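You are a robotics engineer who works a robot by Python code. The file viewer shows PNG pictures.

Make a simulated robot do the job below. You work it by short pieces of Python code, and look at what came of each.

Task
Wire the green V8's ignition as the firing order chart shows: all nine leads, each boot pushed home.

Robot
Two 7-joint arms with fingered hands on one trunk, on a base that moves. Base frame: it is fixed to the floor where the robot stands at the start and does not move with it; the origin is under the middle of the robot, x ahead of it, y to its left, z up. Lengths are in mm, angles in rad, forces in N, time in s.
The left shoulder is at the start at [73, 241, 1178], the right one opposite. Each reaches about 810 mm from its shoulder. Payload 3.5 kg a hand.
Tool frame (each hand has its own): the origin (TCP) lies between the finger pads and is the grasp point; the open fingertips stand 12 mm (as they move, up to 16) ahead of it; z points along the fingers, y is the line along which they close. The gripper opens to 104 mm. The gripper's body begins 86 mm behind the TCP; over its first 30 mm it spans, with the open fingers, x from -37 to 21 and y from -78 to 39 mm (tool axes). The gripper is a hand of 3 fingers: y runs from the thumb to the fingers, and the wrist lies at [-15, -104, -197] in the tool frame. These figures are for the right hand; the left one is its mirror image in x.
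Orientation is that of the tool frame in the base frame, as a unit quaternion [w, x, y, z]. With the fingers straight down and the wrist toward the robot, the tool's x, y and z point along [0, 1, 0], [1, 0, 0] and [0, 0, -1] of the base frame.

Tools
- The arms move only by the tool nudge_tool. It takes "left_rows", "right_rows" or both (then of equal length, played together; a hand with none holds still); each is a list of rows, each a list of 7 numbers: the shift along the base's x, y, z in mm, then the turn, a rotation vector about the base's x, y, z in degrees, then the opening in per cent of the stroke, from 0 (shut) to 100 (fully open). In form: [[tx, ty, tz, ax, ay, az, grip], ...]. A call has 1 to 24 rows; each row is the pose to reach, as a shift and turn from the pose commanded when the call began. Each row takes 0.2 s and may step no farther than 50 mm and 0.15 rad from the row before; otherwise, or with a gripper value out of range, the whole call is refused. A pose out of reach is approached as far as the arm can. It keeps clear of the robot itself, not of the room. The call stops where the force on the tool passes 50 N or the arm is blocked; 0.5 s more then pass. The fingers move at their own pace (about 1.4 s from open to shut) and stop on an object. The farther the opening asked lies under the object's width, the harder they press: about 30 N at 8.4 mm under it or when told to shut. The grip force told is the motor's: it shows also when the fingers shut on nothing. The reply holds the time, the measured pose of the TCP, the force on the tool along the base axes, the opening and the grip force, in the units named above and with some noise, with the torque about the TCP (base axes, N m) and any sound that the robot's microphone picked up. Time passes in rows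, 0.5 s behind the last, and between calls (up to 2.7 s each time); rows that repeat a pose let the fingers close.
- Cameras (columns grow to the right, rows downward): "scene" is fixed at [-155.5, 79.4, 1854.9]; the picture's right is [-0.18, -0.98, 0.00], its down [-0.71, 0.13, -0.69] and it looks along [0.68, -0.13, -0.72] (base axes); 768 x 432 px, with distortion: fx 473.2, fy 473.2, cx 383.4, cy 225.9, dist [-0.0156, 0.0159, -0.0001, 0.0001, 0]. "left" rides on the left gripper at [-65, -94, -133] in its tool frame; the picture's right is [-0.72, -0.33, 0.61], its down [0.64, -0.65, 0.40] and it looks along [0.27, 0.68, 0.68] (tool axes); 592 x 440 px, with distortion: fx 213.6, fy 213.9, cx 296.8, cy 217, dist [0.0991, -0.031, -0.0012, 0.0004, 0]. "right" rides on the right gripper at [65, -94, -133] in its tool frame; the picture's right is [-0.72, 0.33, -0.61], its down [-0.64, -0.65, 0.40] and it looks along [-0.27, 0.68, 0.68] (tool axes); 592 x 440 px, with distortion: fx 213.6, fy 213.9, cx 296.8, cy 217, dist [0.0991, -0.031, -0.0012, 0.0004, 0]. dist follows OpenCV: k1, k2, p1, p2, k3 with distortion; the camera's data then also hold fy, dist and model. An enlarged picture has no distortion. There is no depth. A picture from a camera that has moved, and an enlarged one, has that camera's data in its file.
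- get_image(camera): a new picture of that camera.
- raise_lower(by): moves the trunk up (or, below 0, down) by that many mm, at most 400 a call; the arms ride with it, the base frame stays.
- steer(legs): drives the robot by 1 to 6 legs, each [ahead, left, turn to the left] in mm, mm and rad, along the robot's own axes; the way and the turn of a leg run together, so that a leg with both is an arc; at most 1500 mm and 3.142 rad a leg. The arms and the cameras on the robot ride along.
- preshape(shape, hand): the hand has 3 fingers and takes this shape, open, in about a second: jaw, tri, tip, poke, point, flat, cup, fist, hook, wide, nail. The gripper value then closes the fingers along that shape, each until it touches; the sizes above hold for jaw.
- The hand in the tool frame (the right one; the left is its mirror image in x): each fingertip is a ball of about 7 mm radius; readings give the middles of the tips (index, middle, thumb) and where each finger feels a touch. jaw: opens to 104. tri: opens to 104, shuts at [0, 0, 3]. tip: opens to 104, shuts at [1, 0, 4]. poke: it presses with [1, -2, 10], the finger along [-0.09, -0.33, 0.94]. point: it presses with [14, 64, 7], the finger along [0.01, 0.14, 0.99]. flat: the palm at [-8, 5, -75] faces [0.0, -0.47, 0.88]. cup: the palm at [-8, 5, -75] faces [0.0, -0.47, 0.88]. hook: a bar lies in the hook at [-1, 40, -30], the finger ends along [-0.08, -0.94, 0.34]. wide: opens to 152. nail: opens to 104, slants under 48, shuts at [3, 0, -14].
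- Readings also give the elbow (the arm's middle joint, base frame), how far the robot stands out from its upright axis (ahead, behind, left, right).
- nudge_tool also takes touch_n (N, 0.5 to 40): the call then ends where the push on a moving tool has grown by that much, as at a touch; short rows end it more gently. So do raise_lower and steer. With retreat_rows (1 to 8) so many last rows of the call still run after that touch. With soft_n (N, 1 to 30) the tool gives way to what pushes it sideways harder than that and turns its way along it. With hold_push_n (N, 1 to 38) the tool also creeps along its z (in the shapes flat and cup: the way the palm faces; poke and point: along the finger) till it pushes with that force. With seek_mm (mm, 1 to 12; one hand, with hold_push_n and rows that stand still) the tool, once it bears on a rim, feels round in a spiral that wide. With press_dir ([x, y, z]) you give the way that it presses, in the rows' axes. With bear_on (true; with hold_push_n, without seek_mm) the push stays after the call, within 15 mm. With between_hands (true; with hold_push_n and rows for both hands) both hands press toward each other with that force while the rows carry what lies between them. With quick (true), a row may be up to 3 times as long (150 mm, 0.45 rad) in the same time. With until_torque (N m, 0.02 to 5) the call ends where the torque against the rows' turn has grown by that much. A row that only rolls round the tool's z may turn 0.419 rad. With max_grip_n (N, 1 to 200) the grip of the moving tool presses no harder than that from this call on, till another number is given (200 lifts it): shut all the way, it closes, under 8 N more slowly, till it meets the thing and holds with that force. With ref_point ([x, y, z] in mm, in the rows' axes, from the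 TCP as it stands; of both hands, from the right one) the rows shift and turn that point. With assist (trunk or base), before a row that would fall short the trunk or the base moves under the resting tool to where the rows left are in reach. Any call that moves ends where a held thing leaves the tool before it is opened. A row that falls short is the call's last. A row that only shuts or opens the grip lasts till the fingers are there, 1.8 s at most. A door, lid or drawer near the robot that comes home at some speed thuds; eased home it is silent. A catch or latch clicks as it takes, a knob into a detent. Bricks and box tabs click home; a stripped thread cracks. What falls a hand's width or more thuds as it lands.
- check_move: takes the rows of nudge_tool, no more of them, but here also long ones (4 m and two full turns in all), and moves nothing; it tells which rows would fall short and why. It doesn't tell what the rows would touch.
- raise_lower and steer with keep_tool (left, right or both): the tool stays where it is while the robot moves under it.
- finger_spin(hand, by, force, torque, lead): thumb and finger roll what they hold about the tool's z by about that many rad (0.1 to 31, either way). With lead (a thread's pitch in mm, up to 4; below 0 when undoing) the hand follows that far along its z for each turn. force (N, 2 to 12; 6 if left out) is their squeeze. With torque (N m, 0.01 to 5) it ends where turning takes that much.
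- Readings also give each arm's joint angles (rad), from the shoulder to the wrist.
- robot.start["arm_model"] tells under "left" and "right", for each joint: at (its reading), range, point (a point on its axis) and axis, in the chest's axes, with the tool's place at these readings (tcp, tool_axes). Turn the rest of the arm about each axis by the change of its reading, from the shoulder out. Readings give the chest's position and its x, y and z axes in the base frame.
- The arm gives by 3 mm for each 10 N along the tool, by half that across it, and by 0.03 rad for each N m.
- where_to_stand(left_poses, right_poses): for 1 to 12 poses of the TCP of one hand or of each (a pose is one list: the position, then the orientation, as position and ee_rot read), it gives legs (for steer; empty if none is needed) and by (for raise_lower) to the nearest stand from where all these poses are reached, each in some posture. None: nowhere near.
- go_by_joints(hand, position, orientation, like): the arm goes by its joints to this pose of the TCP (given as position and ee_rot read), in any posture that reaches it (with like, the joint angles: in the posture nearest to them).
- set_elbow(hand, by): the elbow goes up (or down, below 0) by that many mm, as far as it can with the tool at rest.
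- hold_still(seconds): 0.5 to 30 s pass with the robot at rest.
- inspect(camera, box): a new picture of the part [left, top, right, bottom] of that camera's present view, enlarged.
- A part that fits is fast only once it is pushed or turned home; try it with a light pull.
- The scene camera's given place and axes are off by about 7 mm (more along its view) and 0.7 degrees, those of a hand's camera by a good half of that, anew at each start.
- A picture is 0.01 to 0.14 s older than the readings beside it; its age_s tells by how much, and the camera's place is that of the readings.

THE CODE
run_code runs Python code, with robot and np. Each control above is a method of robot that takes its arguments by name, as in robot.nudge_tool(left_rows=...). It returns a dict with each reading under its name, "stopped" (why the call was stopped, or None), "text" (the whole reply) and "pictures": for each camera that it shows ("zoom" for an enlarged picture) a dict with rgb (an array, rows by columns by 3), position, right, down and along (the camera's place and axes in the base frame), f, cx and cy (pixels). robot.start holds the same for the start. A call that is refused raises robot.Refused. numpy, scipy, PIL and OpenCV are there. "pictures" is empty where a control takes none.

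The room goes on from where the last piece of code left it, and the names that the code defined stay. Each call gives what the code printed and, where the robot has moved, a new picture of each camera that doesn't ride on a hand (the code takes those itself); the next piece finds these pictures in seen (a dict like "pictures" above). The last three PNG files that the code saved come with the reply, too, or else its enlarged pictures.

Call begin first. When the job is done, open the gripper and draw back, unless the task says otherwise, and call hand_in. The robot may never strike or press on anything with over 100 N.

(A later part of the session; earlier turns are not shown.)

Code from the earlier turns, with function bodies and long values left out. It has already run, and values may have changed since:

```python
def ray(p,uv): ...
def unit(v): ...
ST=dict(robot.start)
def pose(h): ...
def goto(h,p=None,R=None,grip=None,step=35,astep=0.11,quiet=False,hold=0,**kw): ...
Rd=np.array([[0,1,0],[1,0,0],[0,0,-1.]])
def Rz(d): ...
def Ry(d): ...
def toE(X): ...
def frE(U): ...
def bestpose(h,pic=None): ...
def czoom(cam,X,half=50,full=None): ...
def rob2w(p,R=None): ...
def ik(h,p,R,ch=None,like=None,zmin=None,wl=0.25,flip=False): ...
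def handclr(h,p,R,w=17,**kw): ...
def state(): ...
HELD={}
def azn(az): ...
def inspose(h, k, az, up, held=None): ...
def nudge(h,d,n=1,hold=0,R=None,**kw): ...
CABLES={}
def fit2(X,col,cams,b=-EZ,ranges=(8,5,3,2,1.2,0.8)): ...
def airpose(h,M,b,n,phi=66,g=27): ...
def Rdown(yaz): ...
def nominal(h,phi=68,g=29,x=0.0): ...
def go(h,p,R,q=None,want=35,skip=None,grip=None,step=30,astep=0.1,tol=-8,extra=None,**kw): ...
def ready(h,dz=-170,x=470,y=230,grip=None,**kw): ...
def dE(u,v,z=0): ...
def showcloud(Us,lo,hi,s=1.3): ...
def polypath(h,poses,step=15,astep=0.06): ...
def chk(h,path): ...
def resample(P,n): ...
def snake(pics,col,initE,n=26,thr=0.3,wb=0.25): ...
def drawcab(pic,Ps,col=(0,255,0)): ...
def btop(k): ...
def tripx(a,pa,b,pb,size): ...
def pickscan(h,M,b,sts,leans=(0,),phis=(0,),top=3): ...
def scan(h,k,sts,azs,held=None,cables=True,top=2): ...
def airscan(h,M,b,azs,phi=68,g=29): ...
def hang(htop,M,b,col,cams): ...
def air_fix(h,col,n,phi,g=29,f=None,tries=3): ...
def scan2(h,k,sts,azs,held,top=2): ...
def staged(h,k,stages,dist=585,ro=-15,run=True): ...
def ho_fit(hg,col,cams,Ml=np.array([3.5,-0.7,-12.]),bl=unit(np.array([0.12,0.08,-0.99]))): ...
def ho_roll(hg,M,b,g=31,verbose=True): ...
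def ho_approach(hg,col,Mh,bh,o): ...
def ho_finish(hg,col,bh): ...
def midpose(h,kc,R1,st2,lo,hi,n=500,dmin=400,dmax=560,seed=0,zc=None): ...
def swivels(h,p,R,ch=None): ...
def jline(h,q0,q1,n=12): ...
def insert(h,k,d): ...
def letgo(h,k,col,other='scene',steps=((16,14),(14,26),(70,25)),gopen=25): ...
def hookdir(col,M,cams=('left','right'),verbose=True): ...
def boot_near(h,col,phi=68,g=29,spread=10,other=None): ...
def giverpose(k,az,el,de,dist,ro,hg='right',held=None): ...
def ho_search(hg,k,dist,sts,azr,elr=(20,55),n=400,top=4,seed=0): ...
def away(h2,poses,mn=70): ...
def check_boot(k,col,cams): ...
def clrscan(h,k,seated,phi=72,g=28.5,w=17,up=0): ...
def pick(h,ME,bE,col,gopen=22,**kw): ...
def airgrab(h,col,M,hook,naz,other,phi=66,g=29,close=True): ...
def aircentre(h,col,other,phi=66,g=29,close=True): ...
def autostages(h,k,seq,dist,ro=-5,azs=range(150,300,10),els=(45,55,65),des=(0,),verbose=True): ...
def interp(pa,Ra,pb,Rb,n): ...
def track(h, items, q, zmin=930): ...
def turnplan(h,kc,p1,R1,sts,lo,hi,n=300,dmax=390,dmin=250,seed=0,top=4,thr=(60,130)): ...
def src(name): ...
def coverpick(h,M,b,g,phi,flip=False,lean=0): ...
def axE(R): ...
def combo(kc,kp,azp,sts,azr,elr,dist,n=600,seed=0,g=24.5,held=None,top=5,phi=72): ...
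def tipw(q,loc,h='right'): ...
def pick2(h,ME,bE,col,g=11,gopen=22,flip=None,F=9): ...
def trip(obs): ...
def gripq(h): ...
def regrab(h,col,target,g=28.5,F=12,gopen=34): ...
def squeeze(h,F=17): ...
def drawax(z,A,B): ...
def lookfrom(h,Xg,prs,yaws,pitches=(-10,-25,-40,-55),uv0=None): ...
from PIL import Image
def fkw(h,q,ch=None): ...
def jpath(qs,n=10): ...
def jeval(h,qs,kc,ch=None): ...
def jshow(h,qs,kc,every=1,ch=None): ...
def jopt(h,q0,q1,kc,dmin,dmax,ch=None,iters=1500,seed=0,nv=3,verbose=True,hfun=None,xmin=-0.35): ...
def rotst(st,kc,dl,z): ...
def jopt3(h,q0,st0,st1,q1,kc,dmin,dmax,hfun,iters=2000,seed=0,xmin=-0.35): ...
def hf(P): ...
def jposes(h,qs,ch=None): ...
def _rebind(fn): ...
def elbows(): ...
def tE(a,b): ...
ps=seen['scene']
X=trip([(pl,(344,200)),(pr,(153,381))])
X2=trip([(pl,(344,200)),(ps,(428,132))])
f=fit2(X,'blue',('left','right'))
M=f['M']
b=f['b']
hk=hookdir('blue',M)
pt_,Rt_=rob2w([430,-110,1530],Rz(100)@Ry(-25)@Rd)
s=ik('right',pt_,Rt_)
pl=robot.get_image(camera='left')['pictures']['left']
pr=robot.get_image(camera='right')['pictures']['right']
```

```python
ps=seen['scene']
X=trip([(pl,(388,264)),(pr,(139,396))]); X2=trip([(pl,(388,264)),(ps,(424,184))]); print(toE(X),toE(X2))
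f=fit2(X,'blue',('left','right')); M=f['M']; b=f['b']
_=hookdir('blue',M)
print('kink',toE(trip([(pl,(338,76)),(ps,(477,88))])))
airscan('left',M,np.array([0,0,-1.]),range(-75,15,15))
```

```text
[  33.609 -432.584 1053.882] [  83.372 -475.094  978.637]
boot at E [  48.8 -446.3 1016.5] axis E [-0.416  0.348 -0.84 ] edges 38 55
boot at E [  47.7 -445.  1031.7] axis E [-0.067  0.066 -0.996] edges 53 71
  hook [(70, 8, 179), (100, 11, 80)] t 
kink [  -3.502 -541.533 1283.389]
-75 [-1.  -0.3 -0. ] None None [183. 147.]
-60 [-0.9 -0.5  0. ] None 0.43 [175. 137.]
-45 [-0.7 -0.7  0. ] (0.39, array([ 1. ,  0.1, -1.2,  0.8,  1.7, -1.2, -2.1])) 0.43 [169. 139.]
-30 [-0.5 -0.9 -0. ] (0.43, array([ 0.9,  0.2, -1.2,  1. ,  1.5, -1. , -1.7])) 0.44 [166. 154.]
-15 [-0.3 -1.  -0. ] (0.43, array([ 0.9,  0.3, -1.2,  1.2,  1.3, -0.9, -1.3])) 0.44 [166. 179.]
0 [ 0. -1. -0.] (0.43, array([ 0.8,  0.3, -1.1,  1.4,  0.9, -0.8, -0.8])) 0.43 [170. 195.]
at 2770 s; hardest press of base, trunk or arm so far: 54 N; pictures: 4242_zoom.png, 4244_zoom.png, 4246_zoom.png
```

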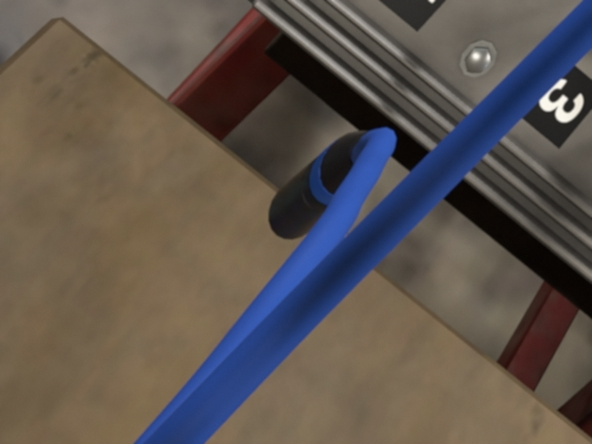

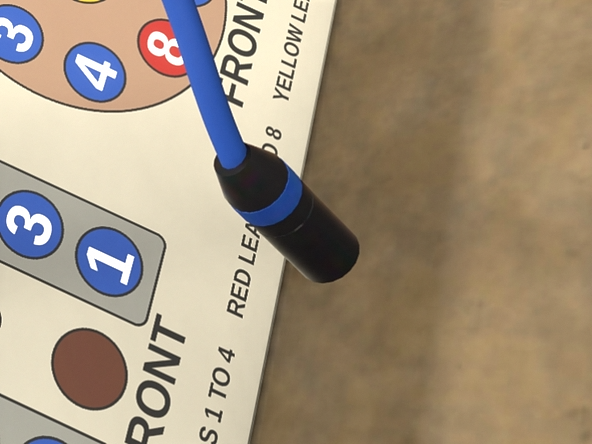

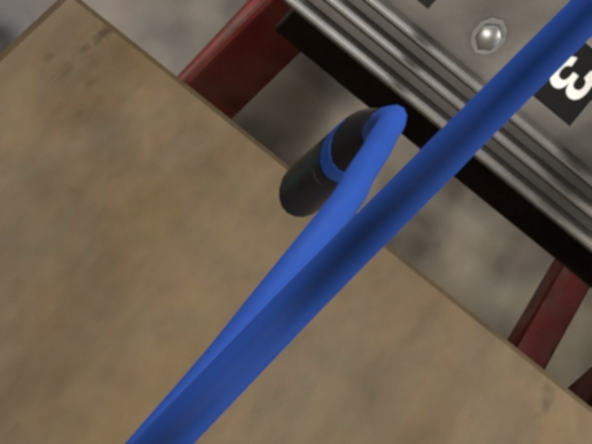

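```python
nudge('right',[0,0,40],n=5)
M=M+[0,0,40]; b=unit(np.array([0,0,-1.])); naz=-45; n=azn(naz)
p,R=airpose('left',M,b,n,68,26)
CABLES['hang']=np.r_[np.linspace(M,frE([-3,-541,1323]),20),np.linspace(frE([-3,-541,1323]),pose('right')[0],20)]
s=ik('left',p-n*75+[0,0,10],R,like=np.array([1,0.1,-1.2,0.8,1.7,-1.2,-2.1])); print(s['score'],s['q'])
go('left',p-n*75+[0,0,10],R,q=s['q'],grip=46)
CABLES.pop('hang')
robot.hold_still(seconds=3)
f=fit2(M,'blue',('left','right')); M=f['M']; b=f['b']
pl=robot.get_image(camera='left')['pictures']['left']; Image.fromarray(pl['rgb']).resize((1184,880)).save('a.png')
```

```text
0.2902844831646734 [ 0.936  0.415 -1.163  1.388  1.646 -1.222 -1.763]
<string>:27: RuntimeWarning: invalid value encountered in divide
boot at E [  39.6 -492.5 1119.8] axis E [ 0.097 -0.051 -0.994] edges 26 32
at 2778 s; hardest press of base, trunk or arm so far: 54 N; pictures: scene, a.png
```

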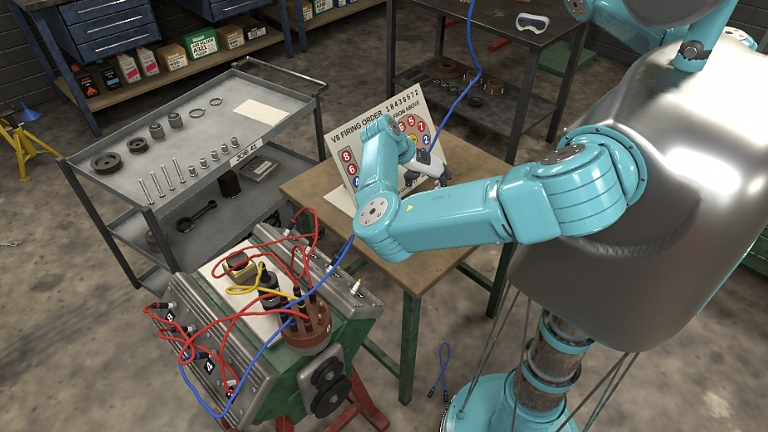

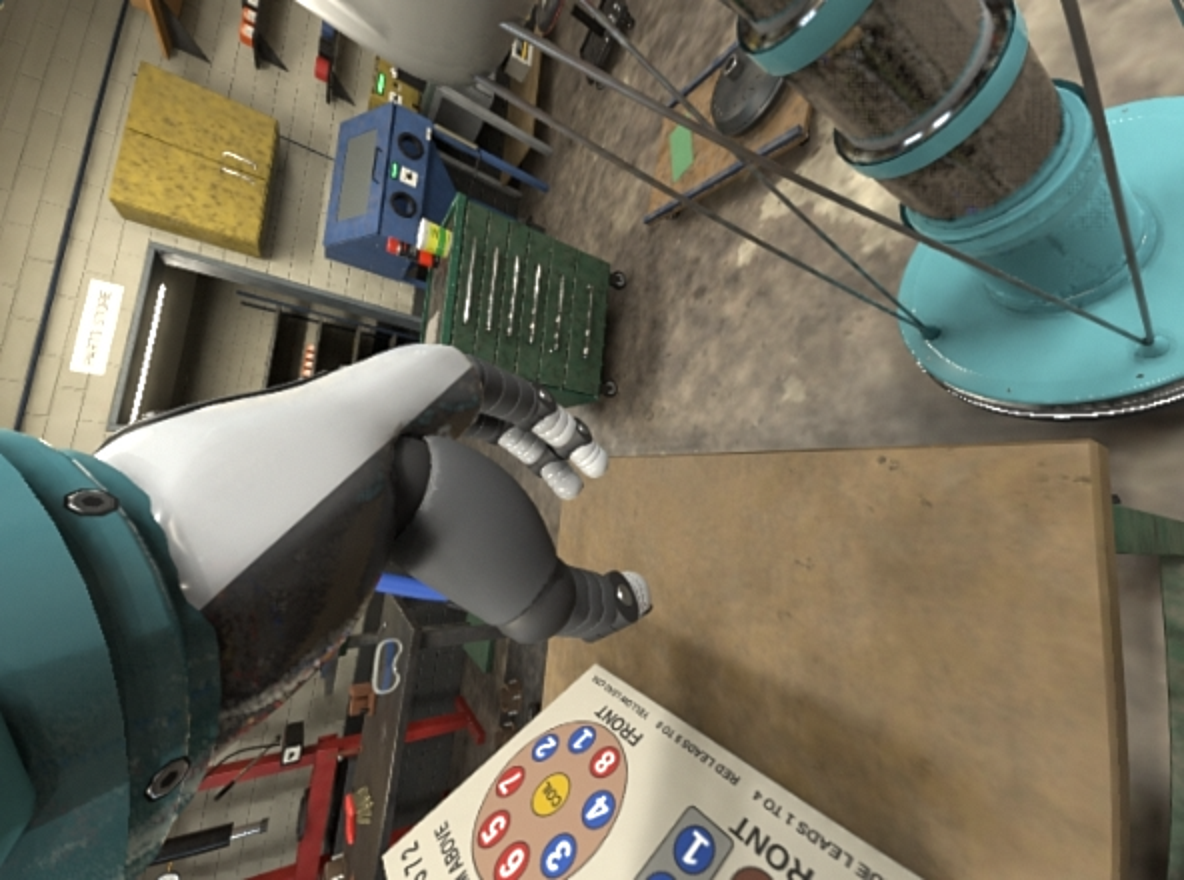

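```python
M=frE([47.7,-445,1071.7])
pt,Rt=pose('left')
nudge('left',Rt@[25,-14,0],n=3,hold=2)
pl=robot.get_image(camera='left')['pictures']['left']; Image.fromarray(pl['rgb']).resize((1184,880)).save('a.png')
pt,Rt=pose('left'); print(Rt.T@(M-pt))
```

```text
[33.741 13.589 47.359]
at 2779 s; hardest press of base, trunk or arm so far: 54 N; pictures: scene, a.png
```

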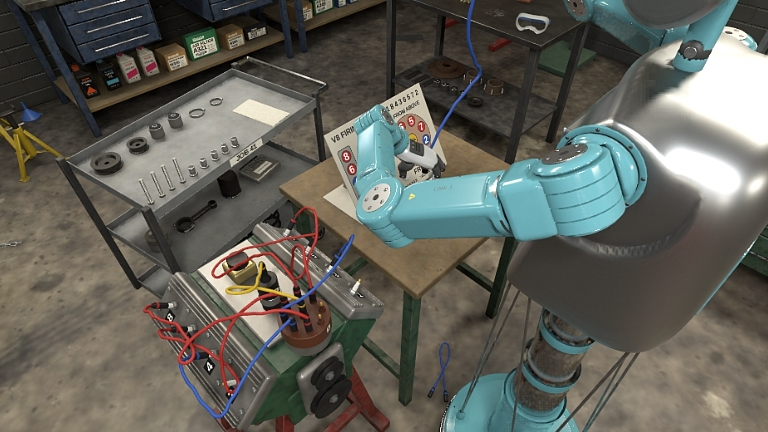

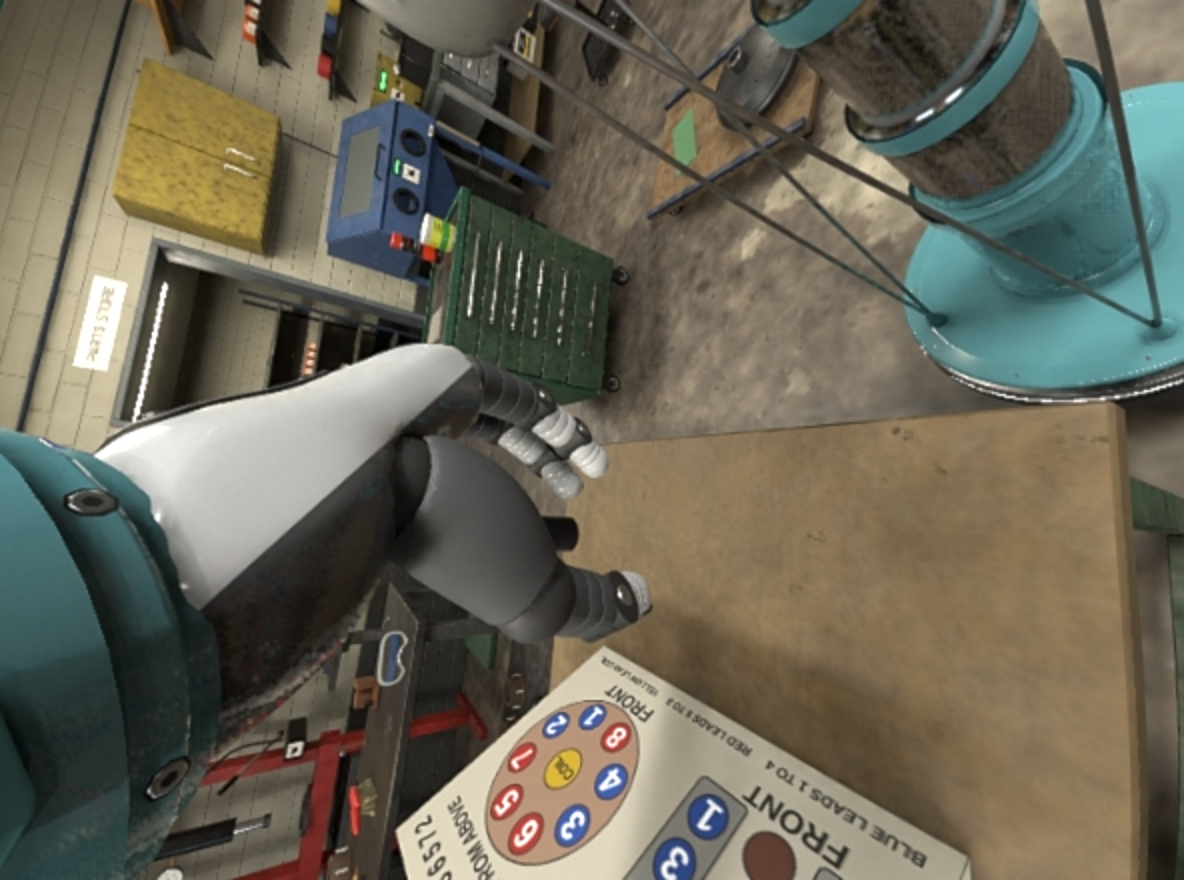

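```python
pr2=dict(pr); pr2['position']=np.array(pr['position'])+[0,0,40]
Xa=trip([(pl,(288,267)),(pr2,(139,396))]); print(toE(Xa))
o1=np.array(pl['position']); d1=ray(pl,(288,267)); d1=d1[1] if isinstance(d1,tuple) else d1
A=frE([33.6,-432.6,1093.9]); Bv=unit(frE([83.4,-475.1,1018.6])-A); d1=unit(d1)
t=np.linalg.lstsq(np.c_[d1,-Bv],A-o1,rcond=None)[0]; print(toE(o1+d1*t[0]),toE(A+Bv*t[1]))
M=o1+d1*t[0]; print(Rt.T@(M-pt))
```

```text
[  30.585 -435.996 1094.946]
[  31.827 -430.778 1098.31 ] [  31.11  -430.475 1097.665]
[23.866 14.878 14.753]
at 2779 s; hardest press of base, trunk or arm so far: 54 N; pictures: none, as the robot has not moved
```

```python
M=frE([31,-432,1097]); nm=nominal('left',68,26); e=Rt.T@(M-pt)-nm[0]; print(e)
nudge('left',Rt@[0,e[1],e[2]],n=2)
nudge('left',Rt@[e[0],0,0],n=4,hold=4)
pt,Rt=bestpose('left'); HELD['left']=(Rt.T@(M-pt),Rt.T@np.array([0,0,-1.]))
fb=boot_near('left','blue',68,26,other=None)
print(fb.get('err'),fb.get('n'),fb.get('poor'))
```

```text
[ 33.379  16.323 -11.229]
  err [-0.1 -0.5 -3.5] axis [-0.35  0.02  0.94] edges 63 63 E [  30.8 -430.7 1099.8]
[-0.14  -0.469 -3.531] 63 None
at 2782 s; hardest press of base, trunk or arm so far: 54 N; pictures: scene, 4264_zoom.png
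```

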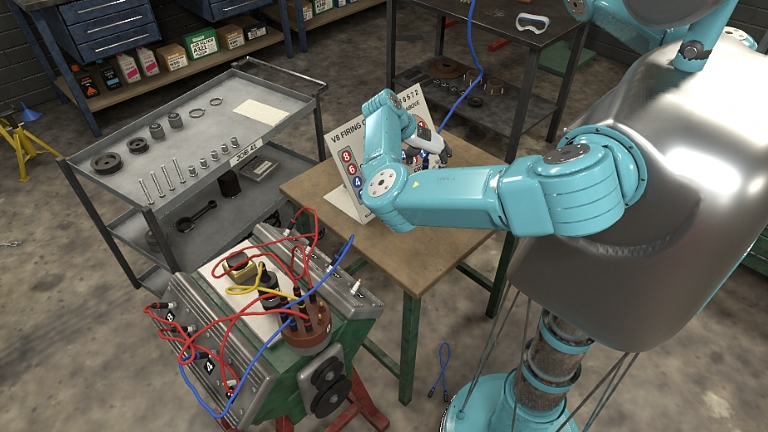

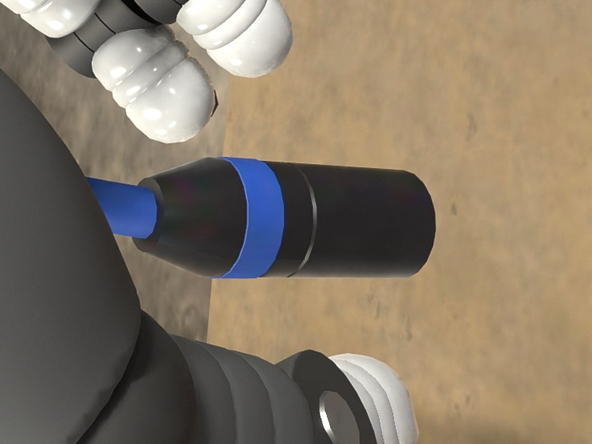

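```python
r=regrab('left','blue',(-2.4,0,-2.1),g=26)
print(gripq('left'),HELD['left'],ST['left_fingertips'])
squeeze('left',15)
state()
```

```text
err [ 0.1 -0.3 -3.2] axis [-0.35  0.02  0.94] edges 63 63 E [  30.8 -430.9 1099.5]
  err [-3.2 -1.4 -2.1] axis [-0.35  0.02  0.94] edges 63 63 E [  31.1 -430.1 1099.9]
  err [-1.5  0.3 -1.8] axis [-0.35  0.02  0.94] edges 63 63 E [  30.9 -430.2 1100.4]
  err [-3.5 -0.  -1.7] axis [-0.35  0.02  0.94] edges 63 63 E [  31.1 -429.7 1099.1]
  5N (8.1, [-0.2, 1.3], -1.2) [[-5.9, 7.1, 4.5], [6.5, 5.9, 3.0], [-1.4, -6.8, 2.2]]
  12N (7.8, [-1.0, 0.9], -0.1) [[-6.6, 7.1, 4.0], [4.8, 7.0, 2.6], [-1.2, -7.5, 3.0]]
  left mouth [-9.1 -2.  25.4] axis [-0.222 -0.078  0.972] held at s=23.5 c [-3.9 -0.2  2.5] edges 44 45 moved 3.0 mm 12.0 deg
(7.8, [-1.0, 0.9], -0.1) (array([-9.101, -2.047, 25.38 ]), array([-0.222, -0.078,  0.972])) [[-10.5, 12.5, 4.4], [8.8, 8.6, 4.2], [0.3, -12.0, 2.5]]
  ask 15 got 14.4 (7.3, [-1.9, 2.4], -1.7)
t 2795 stance [-433. -423.    0.] chest z 1465.7
  L E [  32.2 -429.1 1128.3] F [0.5, -0.2, 0.6] w 7.3 gf 14.4 q [ 1.02  0.24 -1.09  1.17  1.62 -1.32 -1.78]
  R E [  -2.6 -534.2 1569.4] F [-0.6, 0.1, -1.0] w 7.6 gf 8.1 q [ 1.57  0.37 -0.45  1.18  1.97 -1.84 -0.6 ]
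at 2795 s; hardest press of base, trunk or arm so far: 54 N; pictures: scene, 4274_zoom.png, 4277_zoom.png, 4283_zoom.png
```

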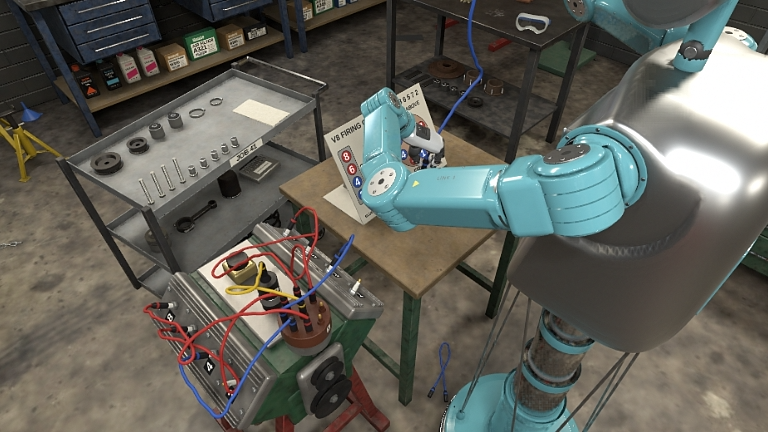

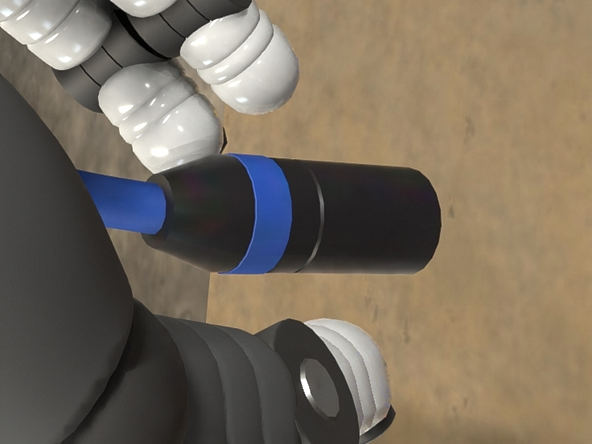

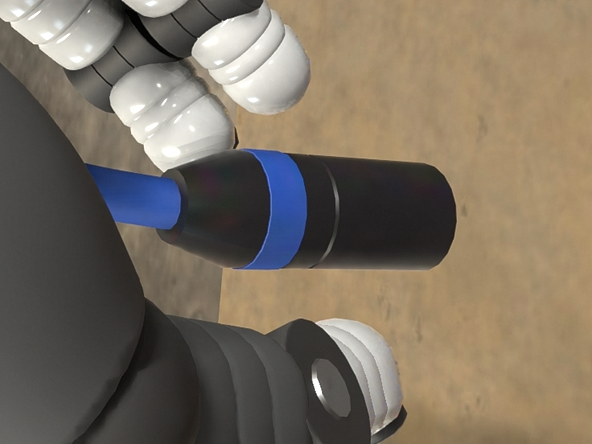

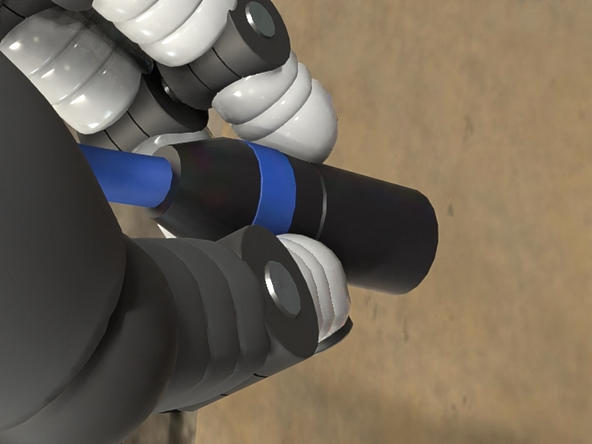

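```python
r=regrab('left','blue',(-0.8,0,-1.8),g=27)
print(gripq('left'),HELD['left'],ST['left_fingertips'],ST['right_touch'],ST['right_grip_width'])
```

```text
err [-4.1  4.9 -2.5] axis [-0.34  0.03  0.94] edges 63 63 E [  26.5 -431.2 1099.2]
  err [-0.2  0.7 -0.9] axis [-0.35  0.02  0.94] edges 63 63 E [  26.4 -432.3 1098.5]
  err [-1.3 -0.8 -3.1] axis [-0.34  0.02  0.94] edges 63 63 E [  25.8 -432.1 1099.1]
  err [-0.6  0.3 -1.4] axis [-0.35  0.02  0.94] edges 63 63 E [  27.  -432.1 1099.5]
  5N (10.2, [0.8, 2.0], 1.1) [[-5.7, 6.9, 4.9], [6.3, 8.0, 3.0], [-0.3, -6.1, 2.9]]
  12N (9.0, [1.4, 2.8], 1.6) [[-6.0, 6.8, 4.1], [7.7, 8.4, 2.6], [-0.8, -5.3, 3.5]]
  left mouth [-7.5  1.  28.6] axis [-0.268 -0.007  0.963] held at s=26.3 c [-0.4  1.2  3.3] edges 38 40 moved 3.7 mm 8.4 deg
(9.0, [1.4, 2.8], 1.6) (array([-7.49 ,  0.993, 28.585]), array([-0.268, -0.007,  0.963])) [[-9.2, 11.1, 3.5], [9.0, 11.5, 4.4], [0.3, -10.7, 3.7]] [[-0.5, 8.5, 3.5], None, [0.5, -6.5, 4.2]] 7.6
at 2807 s; hardest press of base, trunk or arm so far: 54 N; pictures: scene, 4294_zoom.png, 4297_zoom.png, 4302_zoom.png
```

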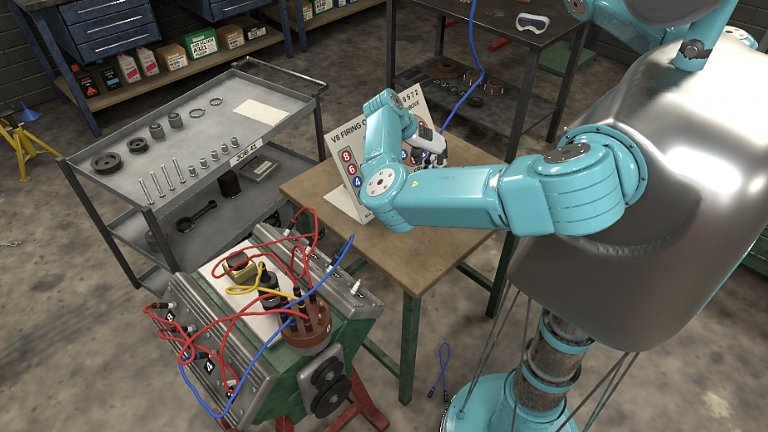

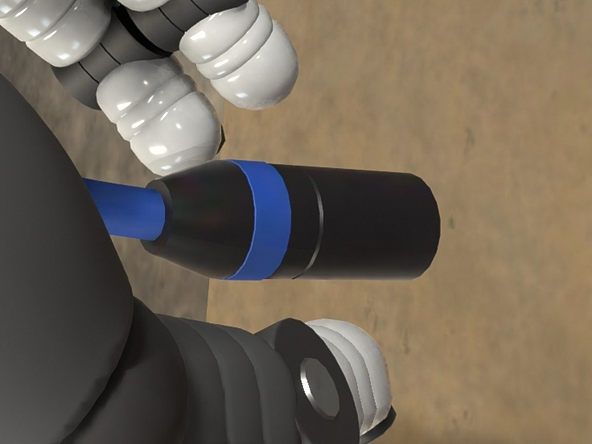

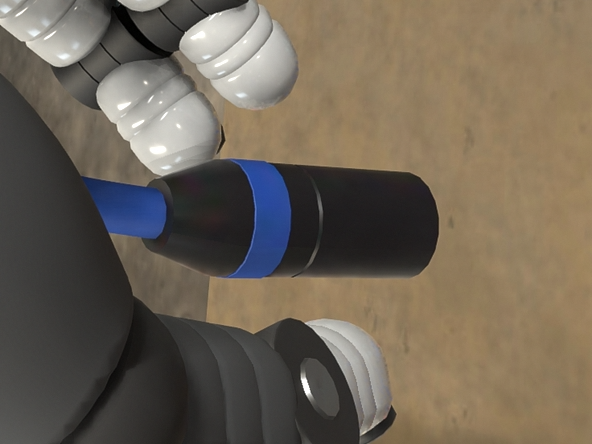

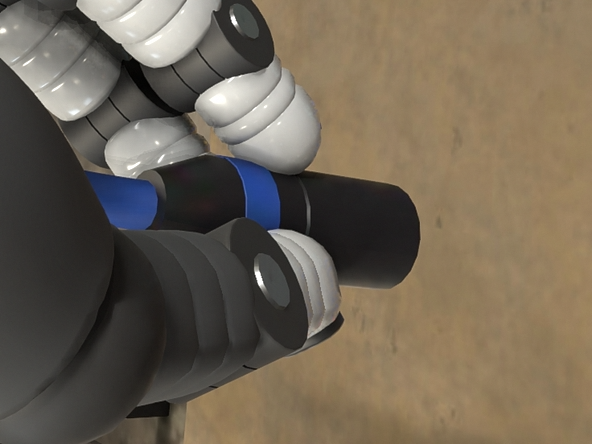

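```python
squeeze('left',14)
k='c2'
for a in range(230,330,10):
    p,R=inspose('left',k,a,0); p2,R2=inspose('left',k,a,30)
    print(a,np.round(handclr('left',p,R),1),np.round(handclr('left',p,R,w=24),1),np.round(handclr('left',p2,R2),1),'x',axE(R)[0])
print(axE(pose('left')[1])[0])
```

```text
ask 14 got 14.2 (7.7, [0.9, 2.4], 0.4)
230 [-11.   35.1] [-12.7  35.1] [-0.5 62.4] x [0.74, -0.62, 0.27]
240 [-5.2 38.3] [-6.5 38.3] [-0.9 64.8] x [0.84, -0.48, 0.27]
250 [-2.1 39.5] [-4.6 39.5] [ 1.9 67.3] x [0.91, -0.33, 0.27]
260 [ 1.5 41. ] [-0.4 41. ] [ 6.2 68.3] x [0.95, -0.17, 0.27]
270 [ 6.  42.9] [ 4.7 42.9] [10.9 69.1] x [0.96, 0.0, 0.27]
280 [ 6.3 42.7] [ 6.5 42.7] [12.4 67.8] x [0.95, 0.17, 0.27]
290 [ 4.  40.8] [ 4.9 40.8] [ 9.3 66.5] x [0.9, 0.33, 0.27]
300 [ 1.4 38.9] [ 1.4 38.9] [ 5.4 65.1] x [0.83, 0.48, 0.27]
310 [-1.2 36.9] [-1.7 36.9] [ 1.7 63.7] x [0.74, 0.62, 0.27]
320 [-4.1 35.1] [-5.1 35.1] [-1.2 62.1] x [0.62, 0.74, 0.27]
[0.66, -0.66, 0.37]
at 2808 s; hardest press of base, trunk or arm so far: 54 N; pictures: scene
```

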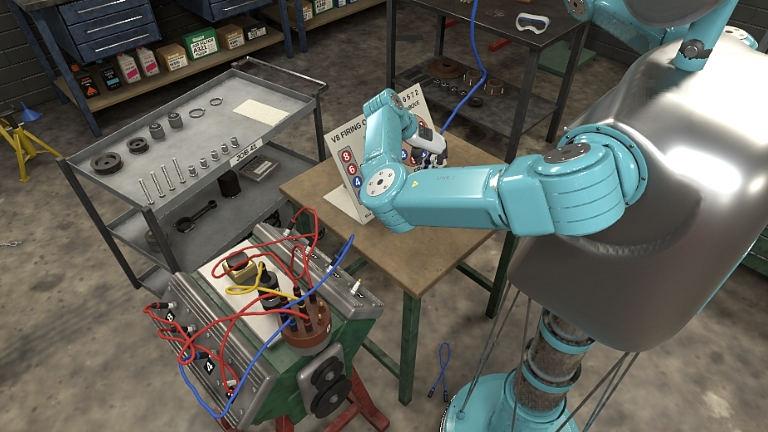

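```python
best=[]
for yaw in (-25,-10,5):
  for x in (380,430,480):
    for y in (-60,0,60,120):
      for z in (1520,1560):
        for pit in (-15,-30):
          pt_,Rt_=rob2w([x,y,z],Rz(yaw)@Ry(pit)@Rd); s=ik('right',pt_,Rt_)
          if s is None: continue
          Mb=pt_+Rz(yaw-100)@dE(34,102,0)+[0,0,-472]
          for naz in (60,75):
            p,R=airpose('left',Mb,np.array([0,0,-1.]),azn(naz),68,27); s2=ik('left',p,R); s3=ik('left',p-azn(naz)*70,R)
            if s2 is None or s3 is None: continue
            best.append((round(min(s['score'],s2['score'],s3['score']),2),yaw,x,y,z,pit,naz,s['q'].round(1).tolist(),s2['q'].round(1).tolist(),toE(Mb).round(0).tolist()))
best.sort(reverse=True)
for yaw in (-25,-10,5):
    for b_ in [x for x in best if x[1]==yaw][:3]: print(b_)
```

```text
(np.float64(0.15), -25, 380, 60, 1560, -15, 60, [2.6, -0.2, -1.7, 1.4, 1.7, -1.8, 1.8], [0.9, 0.1, -1.3, 1.7, 0.1, -1.6, 0.7], [11.0, -450.0, 1088.0])
(np.float64(0.15), -25, 380, 60, 1520, -15, 60, [2.5, -0.1, -1.7, 1.5, 1.7, -1.8, 1.9], [0.7, 0.1, -1.2, 1.6, -0.0, -1.5, 0.6], [11.0, -450.0, 1048.0])
(np.float64(0.14), -25, 430, 60, 1520, -15, 60, [2.4, -0.2, -1.7, 1.4, 1.6, -1.7, 1.8], [0.9, 0.1, -1.4, 1.4, 0.2, -1.3, 0.7], [61.0, -450.0, 1048.0])
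(np.float64(0.31), -10, 380, 60, 1520, -15, 60, [2.5, -0.0, -1.7, 1.7, 1.6, -1.6, 1.8], [0.7, 0.1, -1.2, 1.6, 0.0, -1.4, 0.5], [31.0, -430.0, 1048.0])
(np.float64(0.3), -10, 380, 60, 1560, -15, 60, [2.6, -0.0, -1.7, 1.6, 1.7, -1.6, 1.7], [0.8, 0.1, -1.2, 1.6, 0.1, -1.5, 0.6], [31.0, -430.0, 1088.0])
(np.float64(0.29), -10, 430, 60, 1560, -15, 60, [2.4, -0.0, -1.7, 1.4, 1.5, -1.6, 1.6], [0.9, 0.1, -1.1, 1.4, 0.2, -1.4, 0.5], [81.0, -430.0, 1088.0])
(np.float64(0.39), 5, 380, 60, 1560, -15, 60, [2.4, 0.1, -1.5, 1.7, 1.5, -1.6, 1.5], [0.8, 0.2, -1.2, 1.7, 0.1, -1.5, 0.5], [46.0, -406.0, 1088.0])
(np.float64(0.39), 5, 380, 60, 1520, -15, 60, [2.4, 0.1, -1.6, 1.8, 1.5, -1.5, 1.6], [0.7, 0.2, -1.2, 1.6, 0.1, -1.4, 0.5], [46.0, -406.0, 1048.0])
(np.float64(0.38), 5, 380, 60, 1560, -30, 60, [2.5, 0.1, -1.6, 1.9, 1.3, -1.5, 1.8], [0.8, 0.2, -1.2, 1.7, 0.1, -1.5, 0.5], [46.0, -406.0, 1088.0])
at 2808 s; hardest press of base, trunk or arm so far: 54 N; pictures: none, as the robot has not moved
```

```python
pt,Rt=pose('left')
goto('left',pt,Rt,grip=46,hold=3,quiet=True)
goto('left',pt-azn(-45)*90+[0,0,20],Rt,step=15,quiet=True)
CABLES['hang']=np.r_[np.linspace(frE([27,-432,1099]),frE([-3,-541,1323]),20),np.linspace(frE([-3,-541,1323]),pose('right')[0],20)]
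ready('left',dz=-170,x=400,y=330)
CABLES.pop('hang')
pt_,Rt_=rob2w([390,50,1560],Rz(-10)@Ry(-15)@Rd); s=ik('right',pt_,Rt_); print(s['score'],s['q'])
go('right',pt_,Rt_,q=s['q'],step=10,astep=0.045)
robot.hold_still(seconds=4); state()
pl=robot.get_image(camera='left')['pictures']['left']; Image.fromarray(pl['rgb']).resize((1184,880)).save('a.png')
pr=robot.get_image(camera='right')['pictures']['right']; Image.fromarray(pr['rgb']).resize((1184,880)).save('b.png')
```

```text
0.29834533239560784 [ 2.528  0.017 -1.65   1.571  1.615 -1.633  1.661]
t 2828 stance [-433. -423.    0.] chest z 1465.2
  L E [ -29.5  -94.7 1298.7] F [-0.3, 0.6, -0.7] w 47.4 gf 0.0 q [ 0.69  1.68 -0.74  2.26  1.35 -0.58  0.32]
  R E [ -44.  -372.6 1559. ] F [-0.1, -1.7, -0.3] w 7.1 gf 8.2 q [ 2.41  0.01 -1.52  1.57  1.49 -1.77  1.66]
at 2833 s; hardest press of base, trunk or arm so far: 54 N; pictures: scene, a.png, b.png
```

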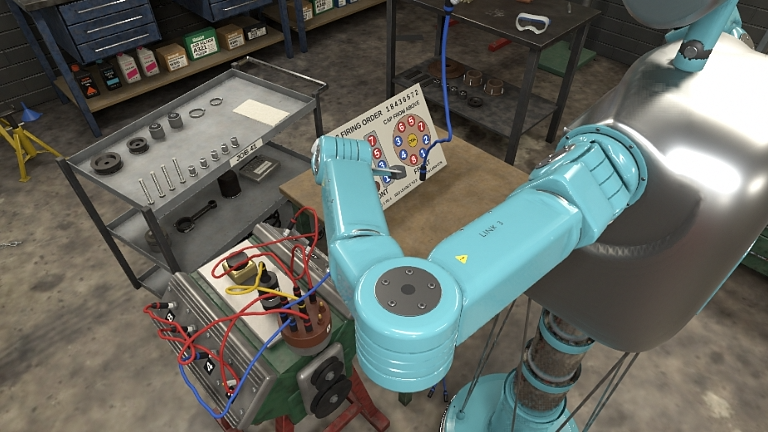

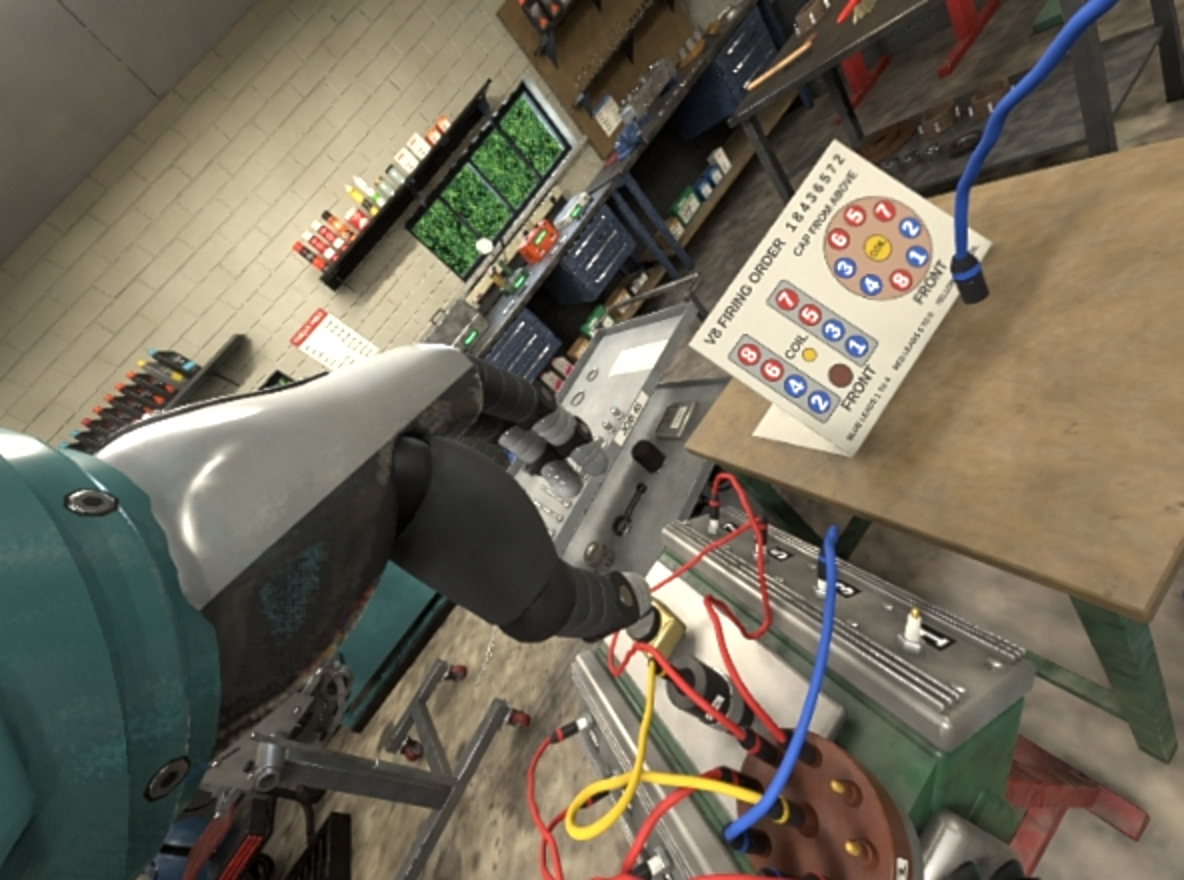

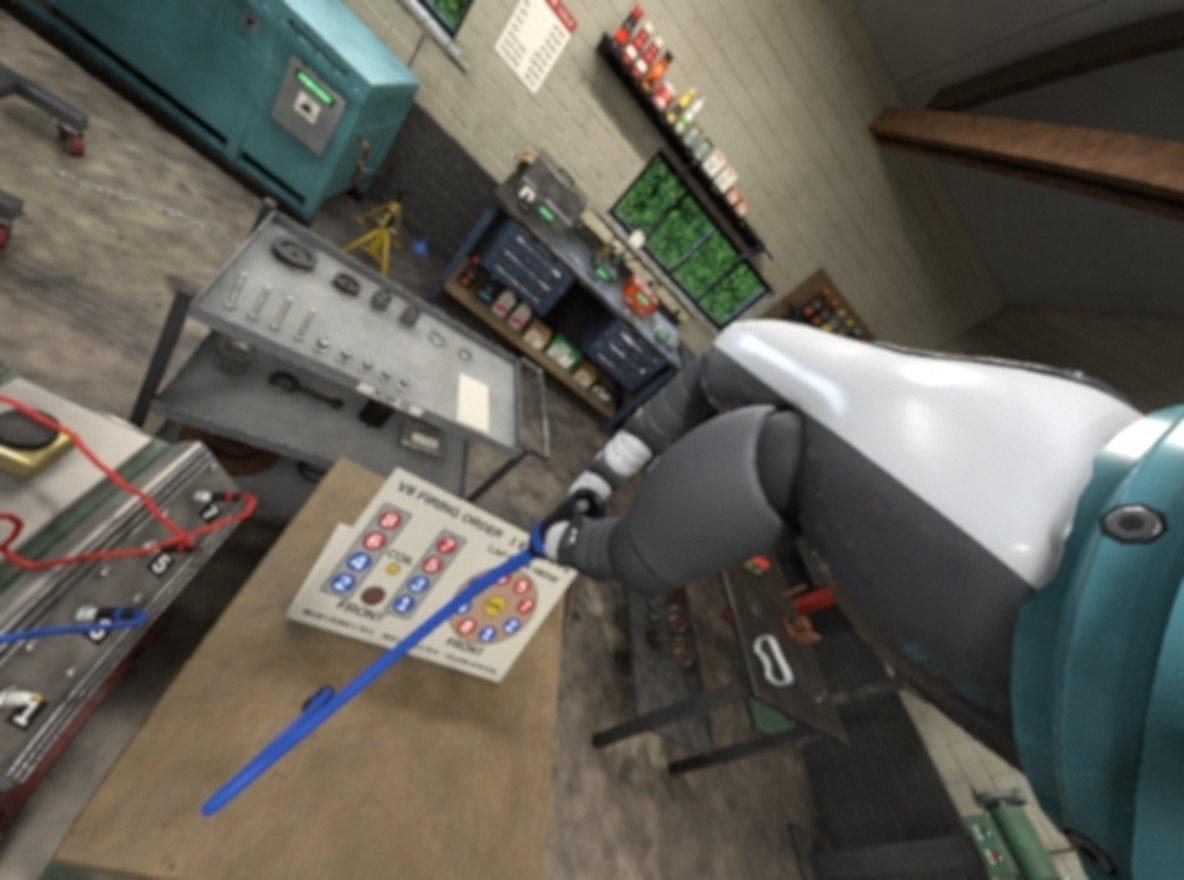

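```python
ps=seen['scene']
X=trip([(pl,(487,149)),(pr,(153,353))]); X2=trip([(pl,(487,149)),(pr,(153,353)),(ps,(422,180))]); print(toE(X),toE(X2))
print('kink',toE(trip([(pr,(103,405)),(ps,(449,139))])))
print(ST['right_touch'],ST['right_fingertips'])
f=ho_fit('right','blue',('right',),Ml=np.array([-1,0.,-9]),bl=np.array([0,0,-1.]))
M=X; airscan('left',M,np.array([0,0,-1.]),range(45,100,10))
```

```text
[  26.407 -411.873 1081.105] [  31.188 -414.421 1066.579]
kink [ -91.263 -343.328 1282.654]
[[0.1, 7.7, 4.7], None, [0.6, -7.6, 4.1]] [[0.5, 11.2, 4.5], [-9.1, -2.1, -59.4], [-0.2, -13.7, 2.7]]
  held [ 0.5  4.  -4.5] [ 0.1   0.14 -0.98] E [ -41.1 -372.  1564.6] [-0.1   0.13  0.99] edges 39 40
45 [ 0.7 -0.7  0. ] (0.43, array([ 0.7,  0.3, -1.1,  1.8,  0.2, -1.4,  0.3])) 0.42 [197. 271.]
55 [ 0.8 -0.6 -0. ] (0.43, array([ 0.8,  0.2, -1.2,  1.7,  0.1, -1.5,  0.5])) 0.41 [201. 271.]
65 [ 0.9 -0.4  0. ] (0.41, array([ 0.9,  0.2, -1.3,  1.7,  0.2, -1.6,  0.8])) 0.34 [202. 269.]
75 [ 1.  -0.3 -0. ] (0.37, array([ 1.2,  0.1, -1.7,  1.6,  0.5, -1.6,  1.2])) 0.24 [197. 266.]
85 [ 1.  -0.1  0. ] (0.33, array([ 1.3,  0. , -1.8,  1.5,  0.7, -1.6,  1.4])) 0.15 [193. 264.]
95 [1.  0.1 0. ] (0.26, array([ 1.3, -0. , -1.8,  1.4,  0.7, -1.6,  1.5])) 0.05 [190. 261.]
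at 2833 s; hardest press of base, trunk or arm so far: 54 N; pictures: 4317_zoom.png
```

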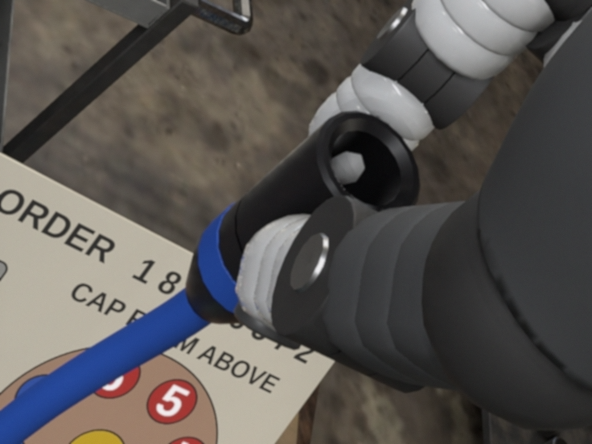

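```python
naz=68; n=azn(naz); M0=frE([28,-413,1079]); K0=frE([-91,-343,1283]); P0=pose('right')[0]
def hangset(d): CABLES['hang']=np.r_[np.linspace(M0+d,K0+d,20),np.linspace(K0+d,P0+d,20)]
d1=dE(105,-40,0)
print(robot.check_move(right_rows=[[*map(float,d1),0,0,0,0]])['text'][:200])
nudge('right',d1,n=10); hangset(d1)
p,R=airpose('left',frE([-50,-510,1090]),np.array([0,0,-1.]),n,68,27); s=ik('left',p,R,like=np.array([0.9,0.2,-1.3,1.7,0.2,-1.6,0.8])); print(s['score'],s['q'],toE(s['elbow']),toE(s['wrist'][0] if s['wrist'].ndim>1 else s['wrist']))
go('left',p,R,q=s['q'],grip=46)
d2=dE(35,0,0)
nudge('right',d2-d1,n=10); hangset(d2)
robot.hold_still(seconds=2)
state(); elbows()
pl=robot.get_image(camera='left')['pictures']['left']; Image.fromarray(pl['rgb']).resize((1184,880)).save('a.png')
pr=robot.get_image(camera='right')['pictures']['right']; Image.fromarray(pr['rgb']).resize((1184,880)).save('b.png')
```

```text
every row is in reach
right fingertips at the last pose, as now bent (base frame): [[778.0, -168.0, 1559.0], [755.0, -190.0, 1616.0], [756.0, -179.0, 1554.0]]
0.11191290627396322 [ 1.059 -0.127 -1.629  1.575  0.327 -1.726  1.131] [-156.125 -248.005 1318.697] [-169.804 -527.408 1308.466]
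t 2842 stance [-433. -423.    0.] chest z 1464.7
  L E [ -54.  -509.9 1117.7] F [-0.4, 0.6, -0.1] w 47.4 gf 0.0 q [ 0.96 -0.12 -1.54  1.59  0.22 -1.76  1.03]
  R E [  -9.3 -373.3 1561. ] F [0.0, 0.2, -0.3] w 8.3 gf 8.1 q [ 2.37  0.   -1.55  1.47  1.44 -1.72  1.58]
elbows [-170. -247. 1294.] [-199. -635. 1679.]
at 2845 s; hardest press of base, trunk or arm so far: 54 N; pictures: scene, a.png, b.png
```

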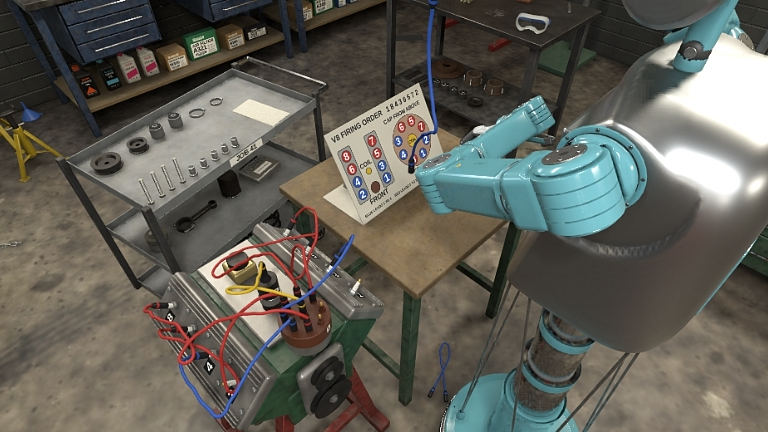

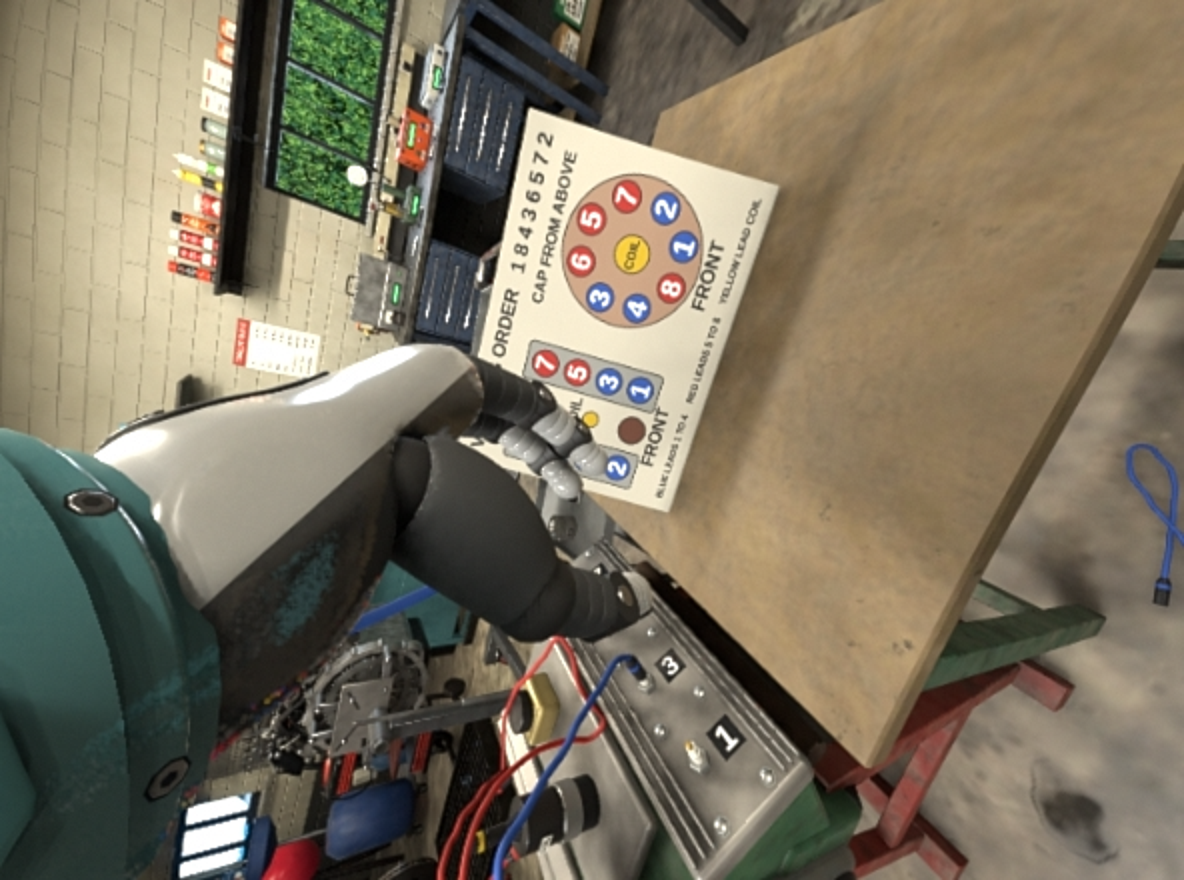

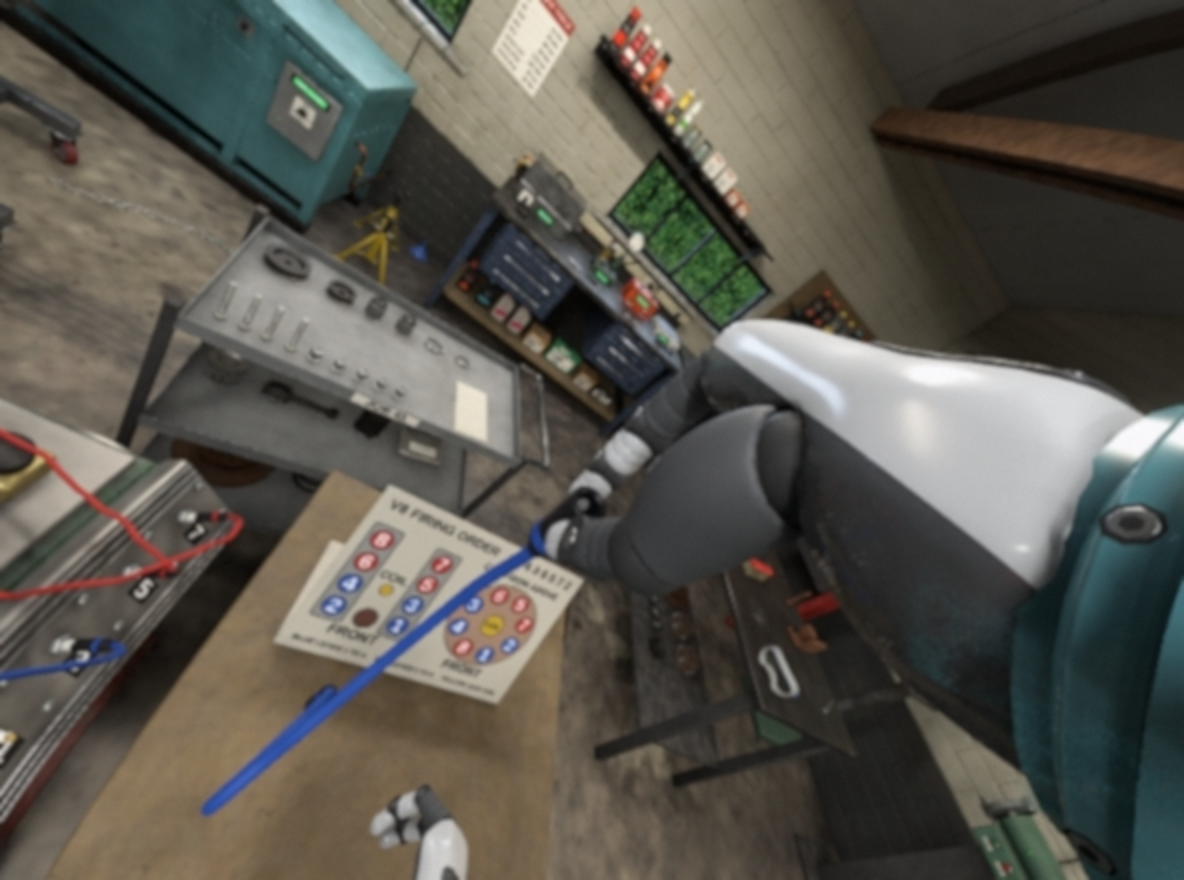

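```python
M=M0+d2; p,R=airpose('left',M,np.array([0,0,-1.]),n,68,27)
goto('left',p-R@[38,10,0],R,step=15,quiet=True,hold=2)
pt,Rt=bestpose('left')
z1=czoom('left',M+[0,0,15],70)
pl=robot.get_image(camera='left')['pictures']['left']; Image.fromarray(pl['rgb']).resize((1184,880)).save('a.png'); elbows()
```

```text
elbows [-155. -193. 1308.] [-197. -634. 1681.]
at 2847 s; hardest press of base, trunk or arm so far: 54 N; pictures: scene, a.png
```

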